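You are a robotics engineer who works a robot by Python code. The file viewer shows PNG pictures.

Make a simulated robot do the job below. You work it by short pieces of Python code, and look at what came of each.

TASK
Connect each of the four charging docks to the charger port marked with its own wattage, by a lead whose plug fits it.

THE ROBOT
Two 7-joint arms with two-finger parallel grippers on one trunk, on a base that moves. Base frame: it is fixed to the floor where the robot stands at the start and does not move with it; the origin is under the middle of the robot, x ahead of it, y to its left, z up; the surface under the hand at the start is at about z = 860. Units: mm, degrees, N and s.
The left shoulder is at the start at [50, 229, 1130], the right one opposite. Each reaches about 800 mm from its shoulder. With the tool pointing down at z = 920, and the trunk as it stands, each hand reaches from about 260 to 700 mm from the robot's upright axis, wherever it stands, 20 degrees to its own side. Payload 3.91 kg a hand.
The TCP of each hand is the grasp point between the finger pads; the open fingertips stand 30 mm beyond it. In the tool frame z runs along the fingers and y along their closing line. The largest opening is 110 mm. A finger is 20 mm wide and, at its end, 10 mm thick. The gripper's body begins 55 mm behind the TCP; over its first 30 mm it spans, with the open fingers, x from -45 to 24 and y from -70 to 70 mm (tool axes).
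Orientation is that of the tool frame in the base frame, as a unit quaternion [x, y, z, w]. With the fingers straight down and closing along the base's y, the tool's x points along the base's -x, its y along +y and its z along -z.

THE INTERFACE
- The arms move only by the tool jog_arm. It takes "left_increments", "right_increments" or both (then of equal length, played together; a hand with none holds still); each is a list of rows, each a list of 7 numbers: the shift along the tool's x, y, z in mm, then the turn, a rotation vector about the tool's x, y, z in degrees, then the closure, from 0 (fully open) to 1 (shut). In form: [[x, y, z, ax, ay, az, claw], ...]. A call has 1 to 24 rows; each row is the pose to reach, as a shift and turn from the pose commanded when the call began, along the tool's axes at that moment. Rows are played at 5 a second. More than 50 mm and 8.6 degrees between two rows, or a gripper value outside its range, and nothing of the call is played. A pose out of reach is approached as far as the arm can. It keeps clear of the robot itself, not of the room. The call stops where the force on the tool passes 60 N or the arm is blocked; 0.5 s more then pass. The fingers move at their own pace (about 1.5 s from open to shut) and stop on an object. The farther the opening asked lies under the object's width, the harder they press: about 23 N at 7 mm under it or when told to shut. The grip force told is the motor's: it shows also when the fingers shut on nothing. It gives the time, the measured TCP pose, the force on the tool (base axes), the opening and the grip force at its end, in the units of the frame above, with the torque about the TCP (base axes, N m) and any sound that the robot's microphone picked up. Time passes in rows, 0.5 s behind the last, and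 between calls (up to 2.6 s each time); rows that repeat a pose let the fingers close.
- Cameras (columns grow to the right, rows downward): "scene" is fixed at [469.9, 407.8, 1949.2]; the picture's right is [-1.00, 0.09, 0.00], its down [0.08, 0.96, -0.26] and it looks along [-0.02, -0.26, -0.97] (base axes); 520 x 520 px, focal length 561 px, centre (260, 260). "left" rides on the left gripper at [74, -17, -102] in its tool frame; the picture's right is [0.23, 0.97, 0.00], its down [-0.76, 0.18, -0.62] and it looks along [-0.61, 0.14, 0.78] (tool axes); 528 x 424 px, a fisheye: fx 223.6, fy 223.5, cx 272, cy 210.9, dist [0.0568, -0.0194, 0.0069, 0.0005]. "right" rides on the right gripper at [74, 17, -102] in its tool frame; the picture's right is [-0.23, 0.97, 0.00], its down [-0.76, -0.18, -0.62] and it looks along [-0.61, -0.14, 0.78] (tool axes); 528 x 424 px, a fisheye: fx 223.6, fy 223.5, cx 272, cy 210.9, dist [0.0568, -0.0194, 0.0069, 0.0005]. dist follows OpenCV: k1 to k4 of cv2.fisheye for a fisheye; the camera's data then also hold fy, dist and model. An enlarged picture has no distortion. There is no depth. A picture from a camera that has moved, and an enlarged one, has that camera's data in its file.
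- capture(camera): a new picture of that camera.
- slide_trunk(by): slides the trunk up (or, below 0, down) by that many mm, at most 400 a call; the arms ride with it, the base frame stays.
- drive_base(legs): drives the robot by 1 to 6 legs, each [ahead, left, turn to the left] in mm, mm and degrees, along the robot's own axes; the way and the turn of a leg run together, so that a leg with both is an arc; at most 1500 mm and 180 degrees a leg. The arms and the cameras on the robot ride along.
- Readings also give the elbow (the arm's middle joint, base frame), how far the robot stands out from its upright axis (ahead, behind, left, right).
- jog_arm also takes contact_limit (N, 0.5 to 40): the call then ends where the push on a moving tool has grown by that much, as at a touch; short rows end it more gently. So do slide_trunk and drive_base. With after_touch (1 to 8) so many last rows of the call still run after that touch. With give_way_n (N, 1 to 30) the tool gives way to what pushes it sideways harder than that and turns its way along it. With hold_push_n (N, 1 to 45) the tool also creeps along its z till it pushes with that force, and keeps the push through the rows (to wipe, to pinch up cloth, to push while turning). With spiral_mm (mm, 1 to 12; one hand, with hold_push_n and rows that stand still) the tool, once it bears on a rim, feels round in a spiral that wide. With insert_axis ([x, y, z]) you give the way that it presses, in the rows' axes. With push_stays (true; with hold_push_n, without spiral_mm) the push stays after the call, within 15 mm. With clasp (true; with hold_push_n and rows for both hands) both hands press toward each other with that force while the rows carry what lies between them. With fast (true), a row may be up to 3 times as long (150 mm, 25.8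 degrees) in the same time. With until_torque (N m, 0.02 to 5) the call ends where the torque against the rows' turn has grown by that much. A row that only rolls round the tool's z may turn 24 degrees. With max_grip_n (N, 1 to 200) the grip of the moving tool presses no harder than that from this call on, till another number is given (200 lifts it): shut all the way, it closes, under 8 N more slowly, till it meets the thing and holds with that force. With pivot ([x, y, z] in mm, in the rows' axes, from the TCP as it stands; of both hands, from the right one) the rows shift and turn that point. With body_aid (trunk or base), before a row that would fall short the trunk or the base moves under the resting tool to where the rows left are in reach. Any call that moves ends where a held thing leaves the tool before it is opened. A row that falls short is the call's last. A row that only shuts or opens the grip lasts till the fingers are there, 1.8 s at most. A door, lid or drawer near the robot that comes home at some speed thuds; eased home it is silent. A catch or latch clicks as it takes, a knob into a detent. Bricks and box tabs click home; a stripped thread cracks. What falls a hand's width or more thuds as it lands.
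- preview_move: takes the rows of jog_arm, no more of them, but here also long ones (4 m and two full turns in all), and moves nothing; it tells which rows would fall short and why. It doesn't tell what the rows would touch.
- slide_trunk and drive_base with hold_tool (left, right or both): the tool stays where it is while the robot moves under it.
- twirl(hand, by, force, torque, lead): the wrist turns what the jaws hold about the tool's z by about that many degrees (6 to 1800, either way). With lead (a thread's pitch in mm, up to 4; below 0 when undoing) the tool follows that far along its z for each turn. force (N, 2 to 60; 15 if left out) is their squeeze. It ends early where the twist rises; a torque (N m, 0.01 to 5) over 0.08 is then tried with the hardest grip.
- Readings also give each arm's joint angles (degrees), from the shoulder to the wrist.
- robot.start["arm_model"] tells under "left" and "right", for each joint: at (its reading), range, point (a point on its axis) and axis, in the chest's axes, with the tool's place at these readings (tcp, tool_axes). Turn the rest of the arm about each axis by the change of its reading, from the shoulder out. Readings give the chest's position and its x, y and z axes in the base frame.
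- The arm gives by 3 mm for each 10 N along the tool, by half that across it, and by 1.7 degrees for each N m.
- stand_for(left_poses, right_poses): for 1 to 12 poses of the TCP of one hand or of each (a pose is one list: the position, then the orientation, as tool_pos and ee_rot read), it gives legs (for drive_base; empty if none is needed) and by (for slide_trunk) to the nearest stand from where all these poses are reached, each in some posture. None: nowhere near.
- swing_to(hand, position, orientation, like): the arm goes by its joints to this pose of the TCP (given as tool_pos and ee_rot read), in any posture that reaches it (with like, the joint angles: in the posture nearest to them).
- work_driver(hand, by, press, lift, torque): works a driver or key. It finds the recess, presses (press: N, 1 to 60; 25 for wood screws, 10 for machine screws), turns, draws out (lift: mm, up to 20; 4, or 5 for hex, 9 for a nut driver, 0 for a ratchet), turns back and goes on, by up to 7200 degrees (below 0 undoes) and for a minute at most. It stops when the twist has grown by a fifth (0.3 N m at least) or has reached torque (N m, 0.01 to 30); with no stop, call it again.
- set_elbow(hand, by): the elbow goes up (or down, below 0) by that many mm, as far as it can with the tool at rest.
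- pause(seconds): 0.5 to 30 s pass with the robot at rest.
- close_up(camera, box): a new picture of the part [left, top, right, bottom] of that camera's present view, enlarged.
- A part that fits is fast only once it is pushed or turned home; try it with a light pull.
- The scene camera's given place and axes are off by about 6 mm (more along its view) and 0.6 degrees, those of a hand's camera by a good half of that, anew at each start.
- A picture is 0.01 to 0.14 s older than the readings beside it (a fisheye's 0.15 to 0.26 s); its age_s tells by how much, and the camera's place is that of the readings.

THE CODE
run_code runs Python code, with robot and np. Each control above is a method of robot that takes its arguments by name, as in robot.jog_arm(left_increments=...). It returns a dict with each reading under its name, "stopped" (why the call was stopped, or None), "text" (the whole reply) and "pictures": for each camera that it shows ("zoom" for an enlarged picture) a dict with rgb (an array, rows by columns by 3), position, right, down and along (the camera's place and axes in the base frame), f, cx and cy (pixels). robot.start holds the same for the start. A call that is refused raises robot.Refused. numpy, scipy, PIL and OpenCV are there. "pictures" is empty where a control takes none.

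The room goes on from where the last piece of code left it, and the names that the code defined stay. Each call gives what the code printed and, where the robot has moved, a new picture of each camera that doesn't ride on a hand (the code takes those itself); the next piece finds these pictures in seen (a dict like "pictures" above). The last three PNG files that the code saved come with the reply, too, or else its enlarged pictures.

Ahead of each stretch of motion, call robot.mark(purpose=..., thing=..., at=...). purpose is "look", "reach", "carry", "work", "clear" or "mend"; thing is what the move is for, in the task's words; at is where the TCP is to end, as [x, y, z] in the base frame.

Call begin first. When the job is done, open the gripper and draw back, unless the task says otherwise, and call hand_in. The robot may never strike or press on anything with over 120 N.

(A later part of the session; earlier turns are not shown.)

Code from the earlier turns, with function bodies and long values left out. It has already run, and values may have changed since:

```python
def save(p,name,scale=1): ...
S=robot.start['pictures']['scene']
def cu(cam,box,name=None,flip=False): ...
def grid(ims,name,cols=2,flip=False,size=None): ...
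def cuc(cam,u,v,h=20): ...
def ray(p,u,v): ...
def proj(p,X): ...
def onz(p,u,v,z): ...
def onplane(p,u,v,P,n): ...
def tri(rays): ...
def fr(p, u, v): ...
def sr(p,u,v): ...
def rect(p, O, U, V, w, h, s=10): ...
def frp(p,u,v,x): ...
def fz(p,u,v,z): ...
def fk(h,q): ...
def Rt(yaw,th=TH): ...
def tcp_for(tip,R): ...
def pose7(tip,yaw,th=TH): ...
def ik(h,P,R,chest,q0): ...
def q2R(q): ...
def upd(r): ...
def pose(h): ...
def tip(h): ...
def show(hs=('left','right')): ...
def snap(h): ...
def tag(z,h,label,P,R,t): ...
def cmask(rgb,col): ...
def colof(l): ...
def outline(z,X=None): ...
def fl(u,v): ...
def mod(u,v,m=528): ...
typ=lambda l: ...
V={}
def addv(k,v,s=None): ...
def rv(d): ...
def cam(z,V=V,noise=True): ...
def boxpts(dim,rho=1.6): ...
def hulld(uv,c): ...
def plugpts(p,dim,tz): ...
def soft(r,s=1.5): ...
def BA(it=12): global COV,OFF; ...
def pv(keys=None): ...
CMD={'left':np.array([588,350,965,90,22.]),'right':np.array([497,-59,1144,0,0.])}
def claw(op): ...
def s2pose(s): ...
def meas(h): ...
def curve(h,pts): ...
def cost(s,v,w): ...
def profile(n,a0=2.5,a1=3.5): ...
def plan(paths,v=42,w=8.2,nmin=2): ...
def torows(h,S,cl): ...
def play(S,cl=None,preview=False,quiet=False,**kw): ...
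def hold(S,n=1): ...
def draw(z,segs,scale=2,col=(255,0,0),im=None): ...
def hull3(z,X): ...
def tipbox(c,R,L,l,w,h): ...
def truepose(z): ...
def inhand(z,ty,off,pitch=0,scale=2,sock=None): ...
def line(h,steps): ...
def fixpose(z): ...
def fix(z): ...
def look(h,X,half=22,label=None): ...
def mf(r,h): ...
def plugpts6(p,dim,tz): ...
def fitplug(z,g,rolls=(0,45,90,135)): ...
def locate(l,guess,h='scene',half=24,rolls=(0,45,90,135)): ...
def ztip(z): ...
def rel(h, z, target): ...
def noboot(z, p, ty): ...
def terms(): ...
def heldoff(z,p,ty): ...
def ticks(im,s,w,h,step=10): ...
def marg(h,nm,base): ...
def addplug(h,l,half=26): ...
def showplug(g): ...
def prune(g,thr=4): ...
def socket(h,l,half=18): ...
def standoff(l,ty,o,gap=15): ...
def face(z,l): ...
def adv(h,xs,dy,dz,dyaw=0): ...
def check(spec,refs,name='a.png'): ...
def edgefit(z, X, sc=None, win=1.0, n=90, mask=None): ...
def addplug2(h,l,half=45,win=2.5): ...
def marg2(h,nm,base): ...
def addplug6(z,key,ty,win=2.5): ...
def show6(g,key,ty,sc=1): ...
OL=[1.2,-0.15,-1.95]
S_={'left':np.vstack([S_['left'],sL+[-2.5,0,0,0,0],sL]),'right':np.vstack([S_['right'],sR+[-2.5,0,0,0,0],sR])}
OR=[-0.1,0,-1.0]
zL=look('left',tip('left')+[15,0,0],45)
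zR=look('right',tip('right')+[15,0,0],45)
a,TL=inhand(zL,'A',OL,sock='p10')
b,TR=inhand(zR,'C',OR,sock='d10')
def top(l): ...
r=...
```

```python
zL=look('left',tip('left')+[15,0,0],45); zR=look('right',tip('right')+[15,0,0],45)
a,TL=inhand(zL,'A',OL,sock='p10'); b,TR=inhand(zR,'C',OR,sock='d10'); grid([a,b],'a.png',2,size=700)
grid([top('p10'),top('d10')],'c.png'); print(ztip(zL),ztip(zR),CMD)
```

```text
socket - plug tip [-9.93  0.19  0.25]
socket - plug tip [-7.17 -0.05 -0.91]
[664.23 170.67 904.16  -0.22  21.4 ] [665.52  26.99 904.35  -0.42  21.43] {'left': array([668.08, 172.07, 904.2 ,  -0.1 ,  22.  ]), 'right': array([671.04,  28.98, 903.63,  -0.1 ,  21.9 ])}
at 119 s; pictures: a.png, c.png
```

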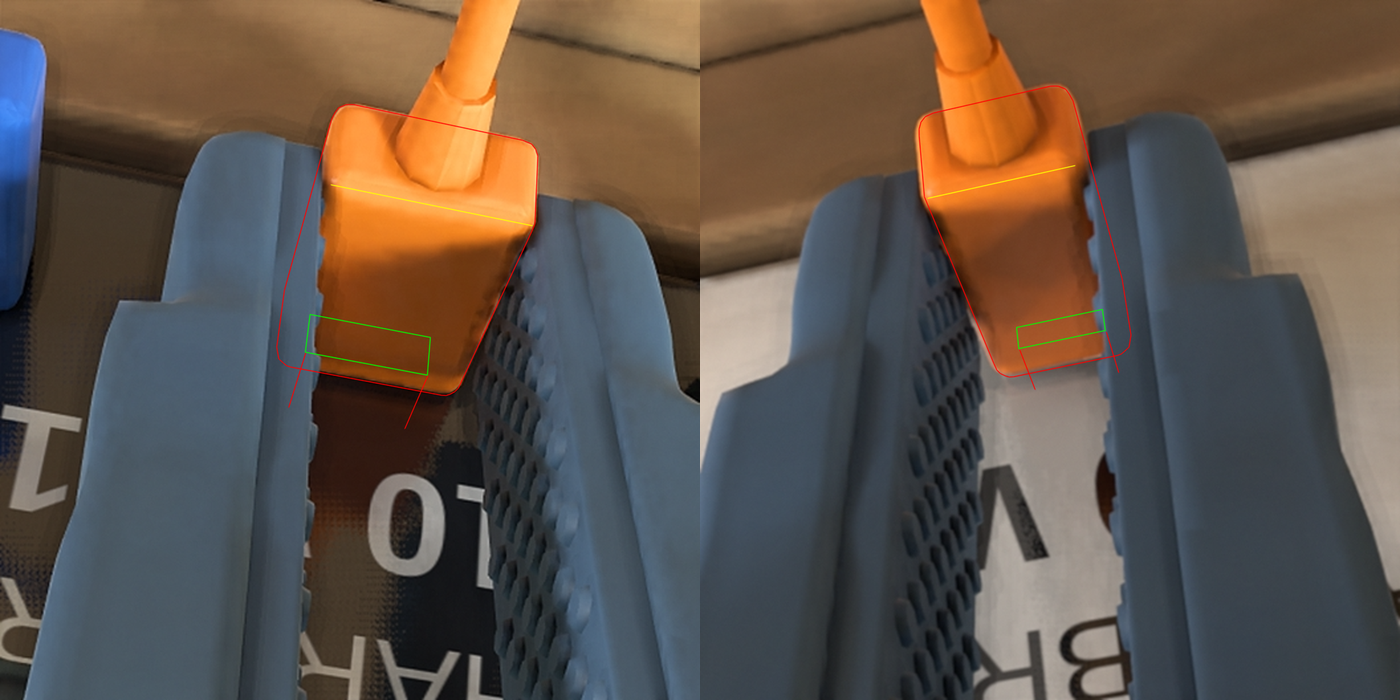

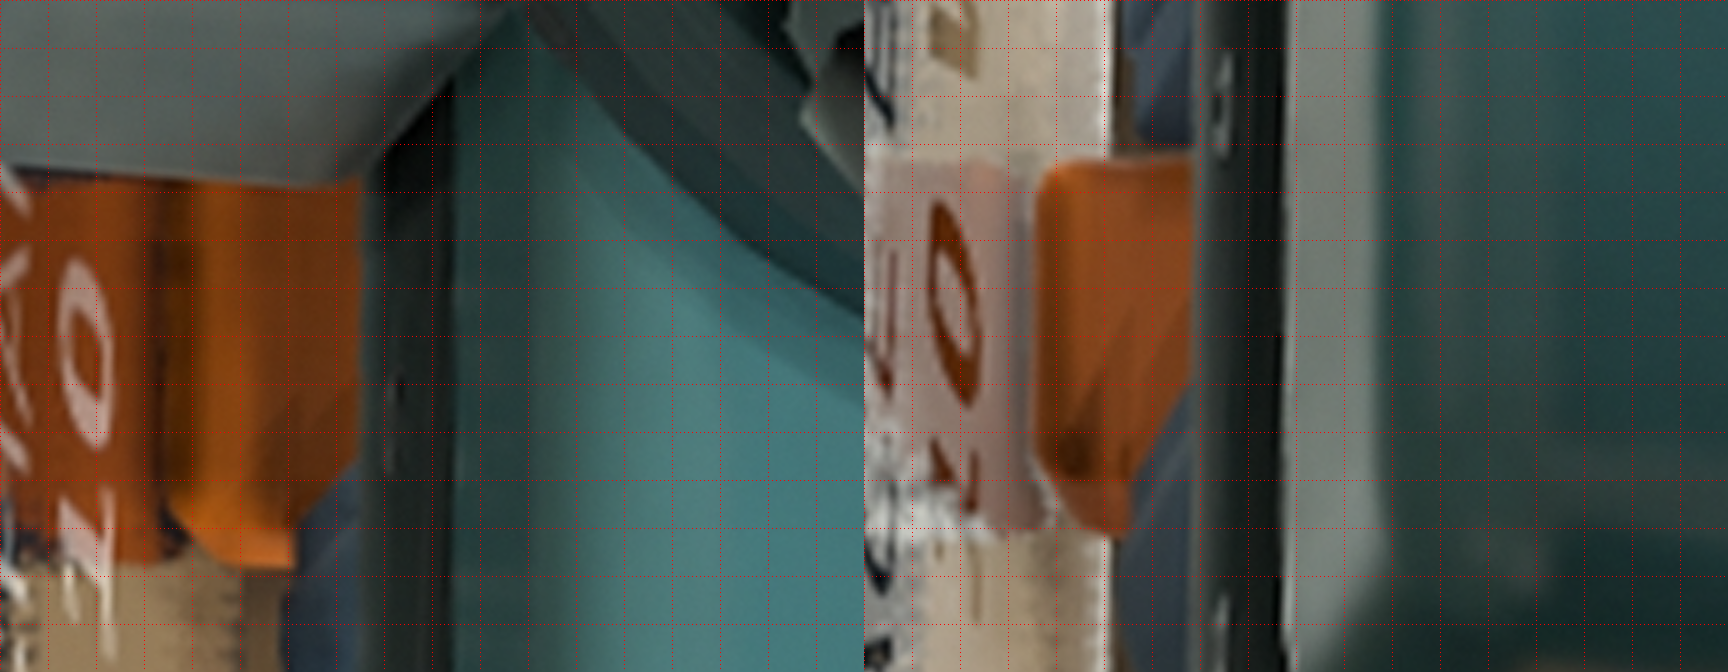

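```python
robot.mark(purpose='work',thing='orange lead, light pull on both plugs',at=[653,171,932])
r=play(hold({'left':adv('left',[-3.4,-5.7,-6.5],0,0.1),'right':adv('right',[-3.4,-5.9,-6.8],0,-0.1)},2)); fl_,fr_=mf(r,'left'),mf(r,'right'); print(fl_,fr_)
if fl_[0]>1 and fr_[0]>1:
    S_=plan({'left':[[650,172,935,0,22],[590,195,1000,0,22],[520,240,1040,5,22]],'right':[[653,29,935,0,22],[600,5,1000,0,22],[540,-60,1040,-5,22]]},v=36)
    r=play(S_,preview=True)
    if 'every row' in r['text']:
        robot.mark(purpose='clear',thing='orange lead',at=[509,239,1068])
        r=play({h:CMD[h][None] for h in CMD},{'left':claw(29),'right':claw(28)},quiet=True)
        n=len(S_['left']); r=play(S_,{'left':np.interp(np.arange(n),[2,n-3],[claw(29),0]),'right':np.interp(np.arange(n),[2,n-3],[claw(28),0])})
```

```text
["left joints allow a turn about the tool's z of: [210.0, -140.0]", "right joints allow a turn about the tool's z of: [270.0, -80.0]"]
t 120.6 stopped: None
left tip [664.81 171.06 904.41] yaw -0.3 th 22.1 roll -0.2 F [3.3, -0.2, -0.5] T [0.01, -0.04, -0.05] open 16.9 grip 23.3 q [  83   33 -107   75   76  -49   36]
right tip [665.04  26.54 904.19] yaw -0.5 th 22.0 roll -0.1 F [2.7, 0.5, 0.0] T [0.02, -0.05, 0.02] open 12.7 grip 23.6 q [  87   -8 -121   56  -99   61  -91]
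   meas-cmd [ 3.23 -1.01  0.12 -0.17  0.15]
   meas-cmd [ 0.8  -2.44  0.66 -0.39  0.11]
[2.39, -0.47, -0.44] [1.06, 0.03, -0.26]
9 rows: every row is in reach
["left joints allow a turn about the tool's z of: [210.0, -140.0]", "right joints allow a turn about the tool's z of: [270.0, -80.0]"]
["left joints allow a turn about the tool's z of: [210.0, -130.0]", "right joints allow a turn about the tool's z of: [250.0, -110.0]"]
t 123.5 stopped: None
left tip [ 521.08  239.63 1040.12] yaw 5.0 th 22.2 roll 0.1 F [-0.2, -0.1, 0.2] T [-0.01, 0.01, -0.01] open 109.9 grip 0.1 q [ 100   65 -106  114   76  -65   42]
right tip [ 540.01  -62.01 1038.59] yaw -4.9 th 22.0 roll -0.1 F [-0.2, -0.3, -0.2] T [0.02, 0.0, 0.0] open 110.3 grip 0.0 q [ 111    8 -115  108  -96   74  -61]
   meas-cmd [ 1.08 -0.37  0.12  0.04  0.17]
   meas-cmd [ 0.01 -2.01 -1.41  0.08  0.04]
at 123 s; pictures: scene
```

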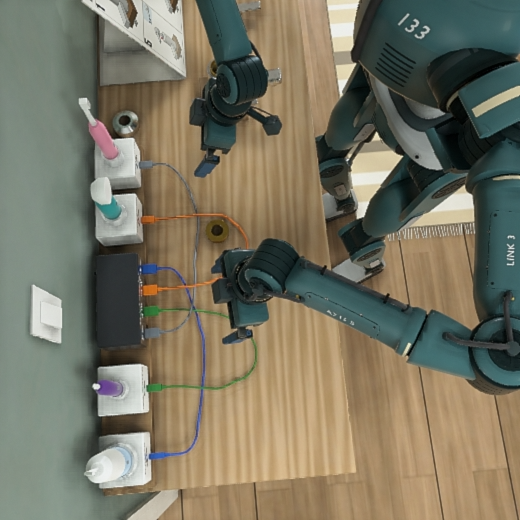

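```python
def topv(l):
    zs=look('scene',V[('so',l)]-[12,0,0],18); return ticks(rect(cam(zs),V[('so',l)]-[12,0,0],[-1,0,0],[0,1,0],48,36,9),9,48,36,step=12)
grid([topv(l) for l in ['d2','d10','d5','d15','p2','p10','p5','p15']],'a.png',4)
c1=cu('left',[60,90,330,260]); c2=cu('right',[150,90,420,260]); grid([c1,c2],'b.png',2,flip=True,size=900)
now=robot.capture(camera='scene')['pictures']['scene']; grid([S,now],'c.png',2,size=850)
```

```text
at 123 s; pictures: a.png, b.png, c.png
```

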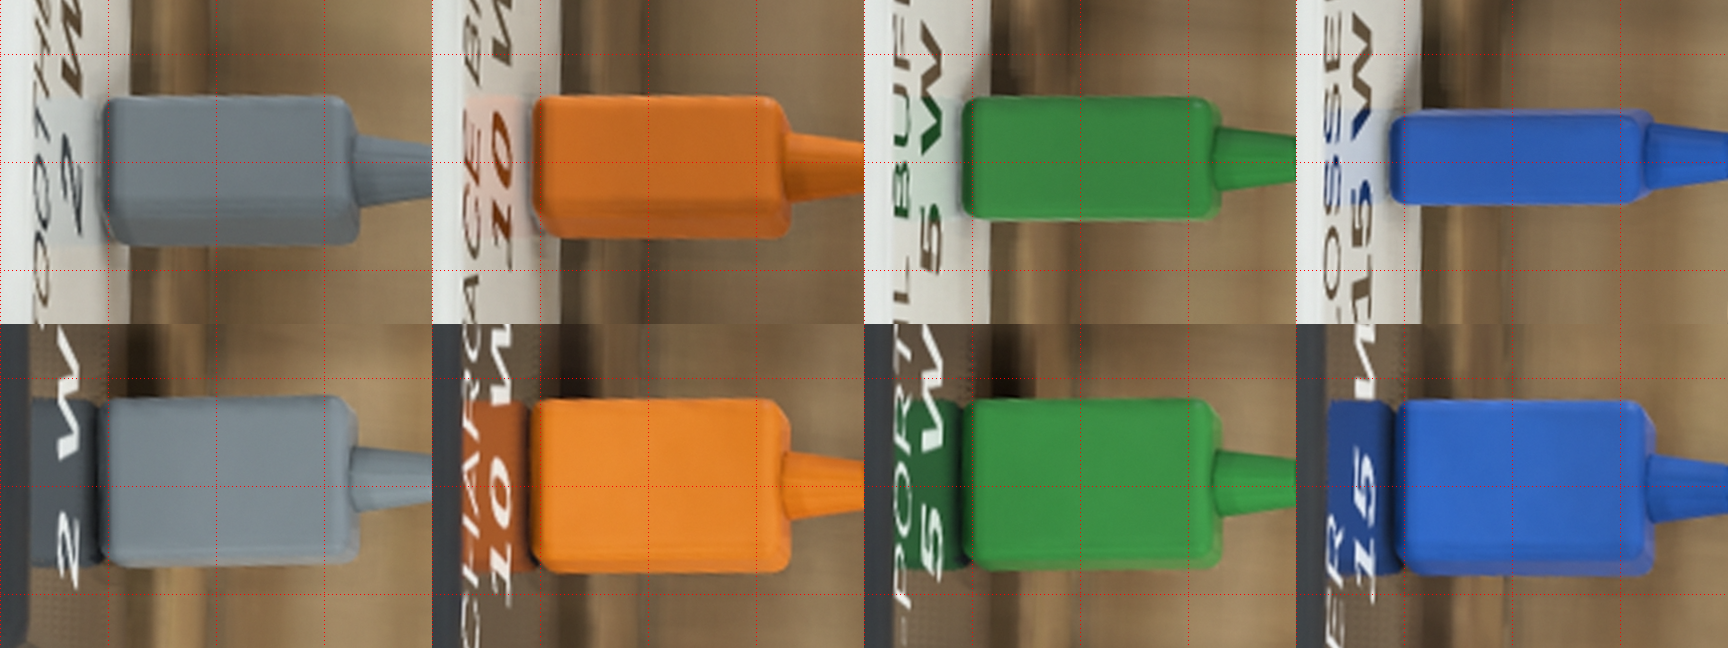

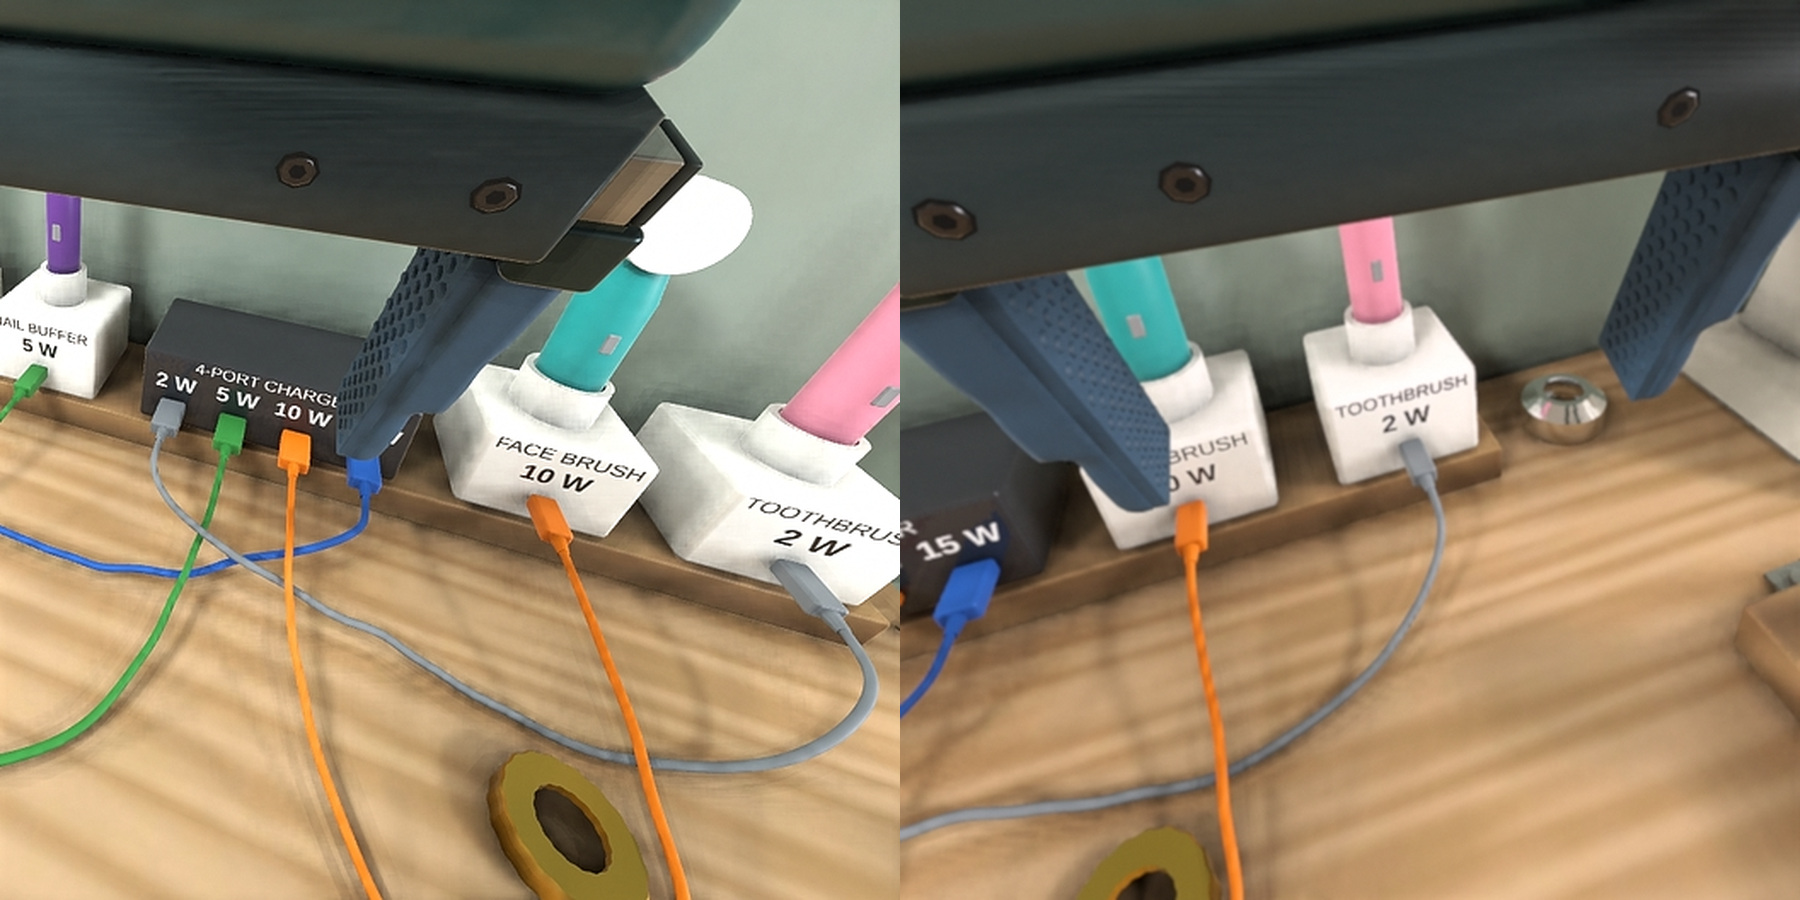

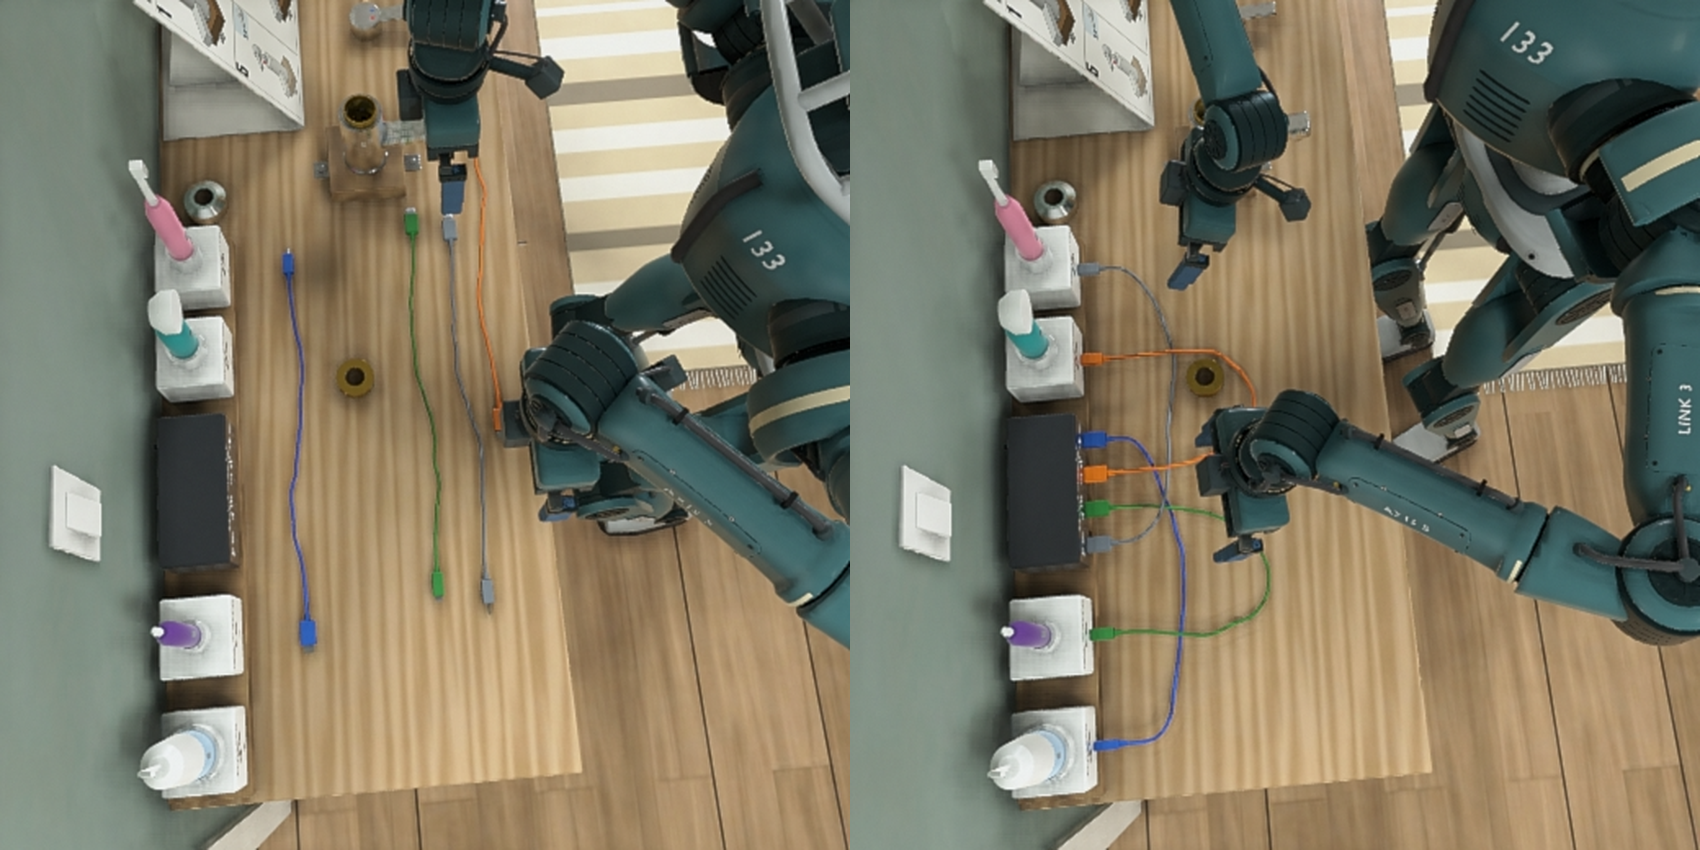

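Request:
hand_in()

```text
Handed in.
```

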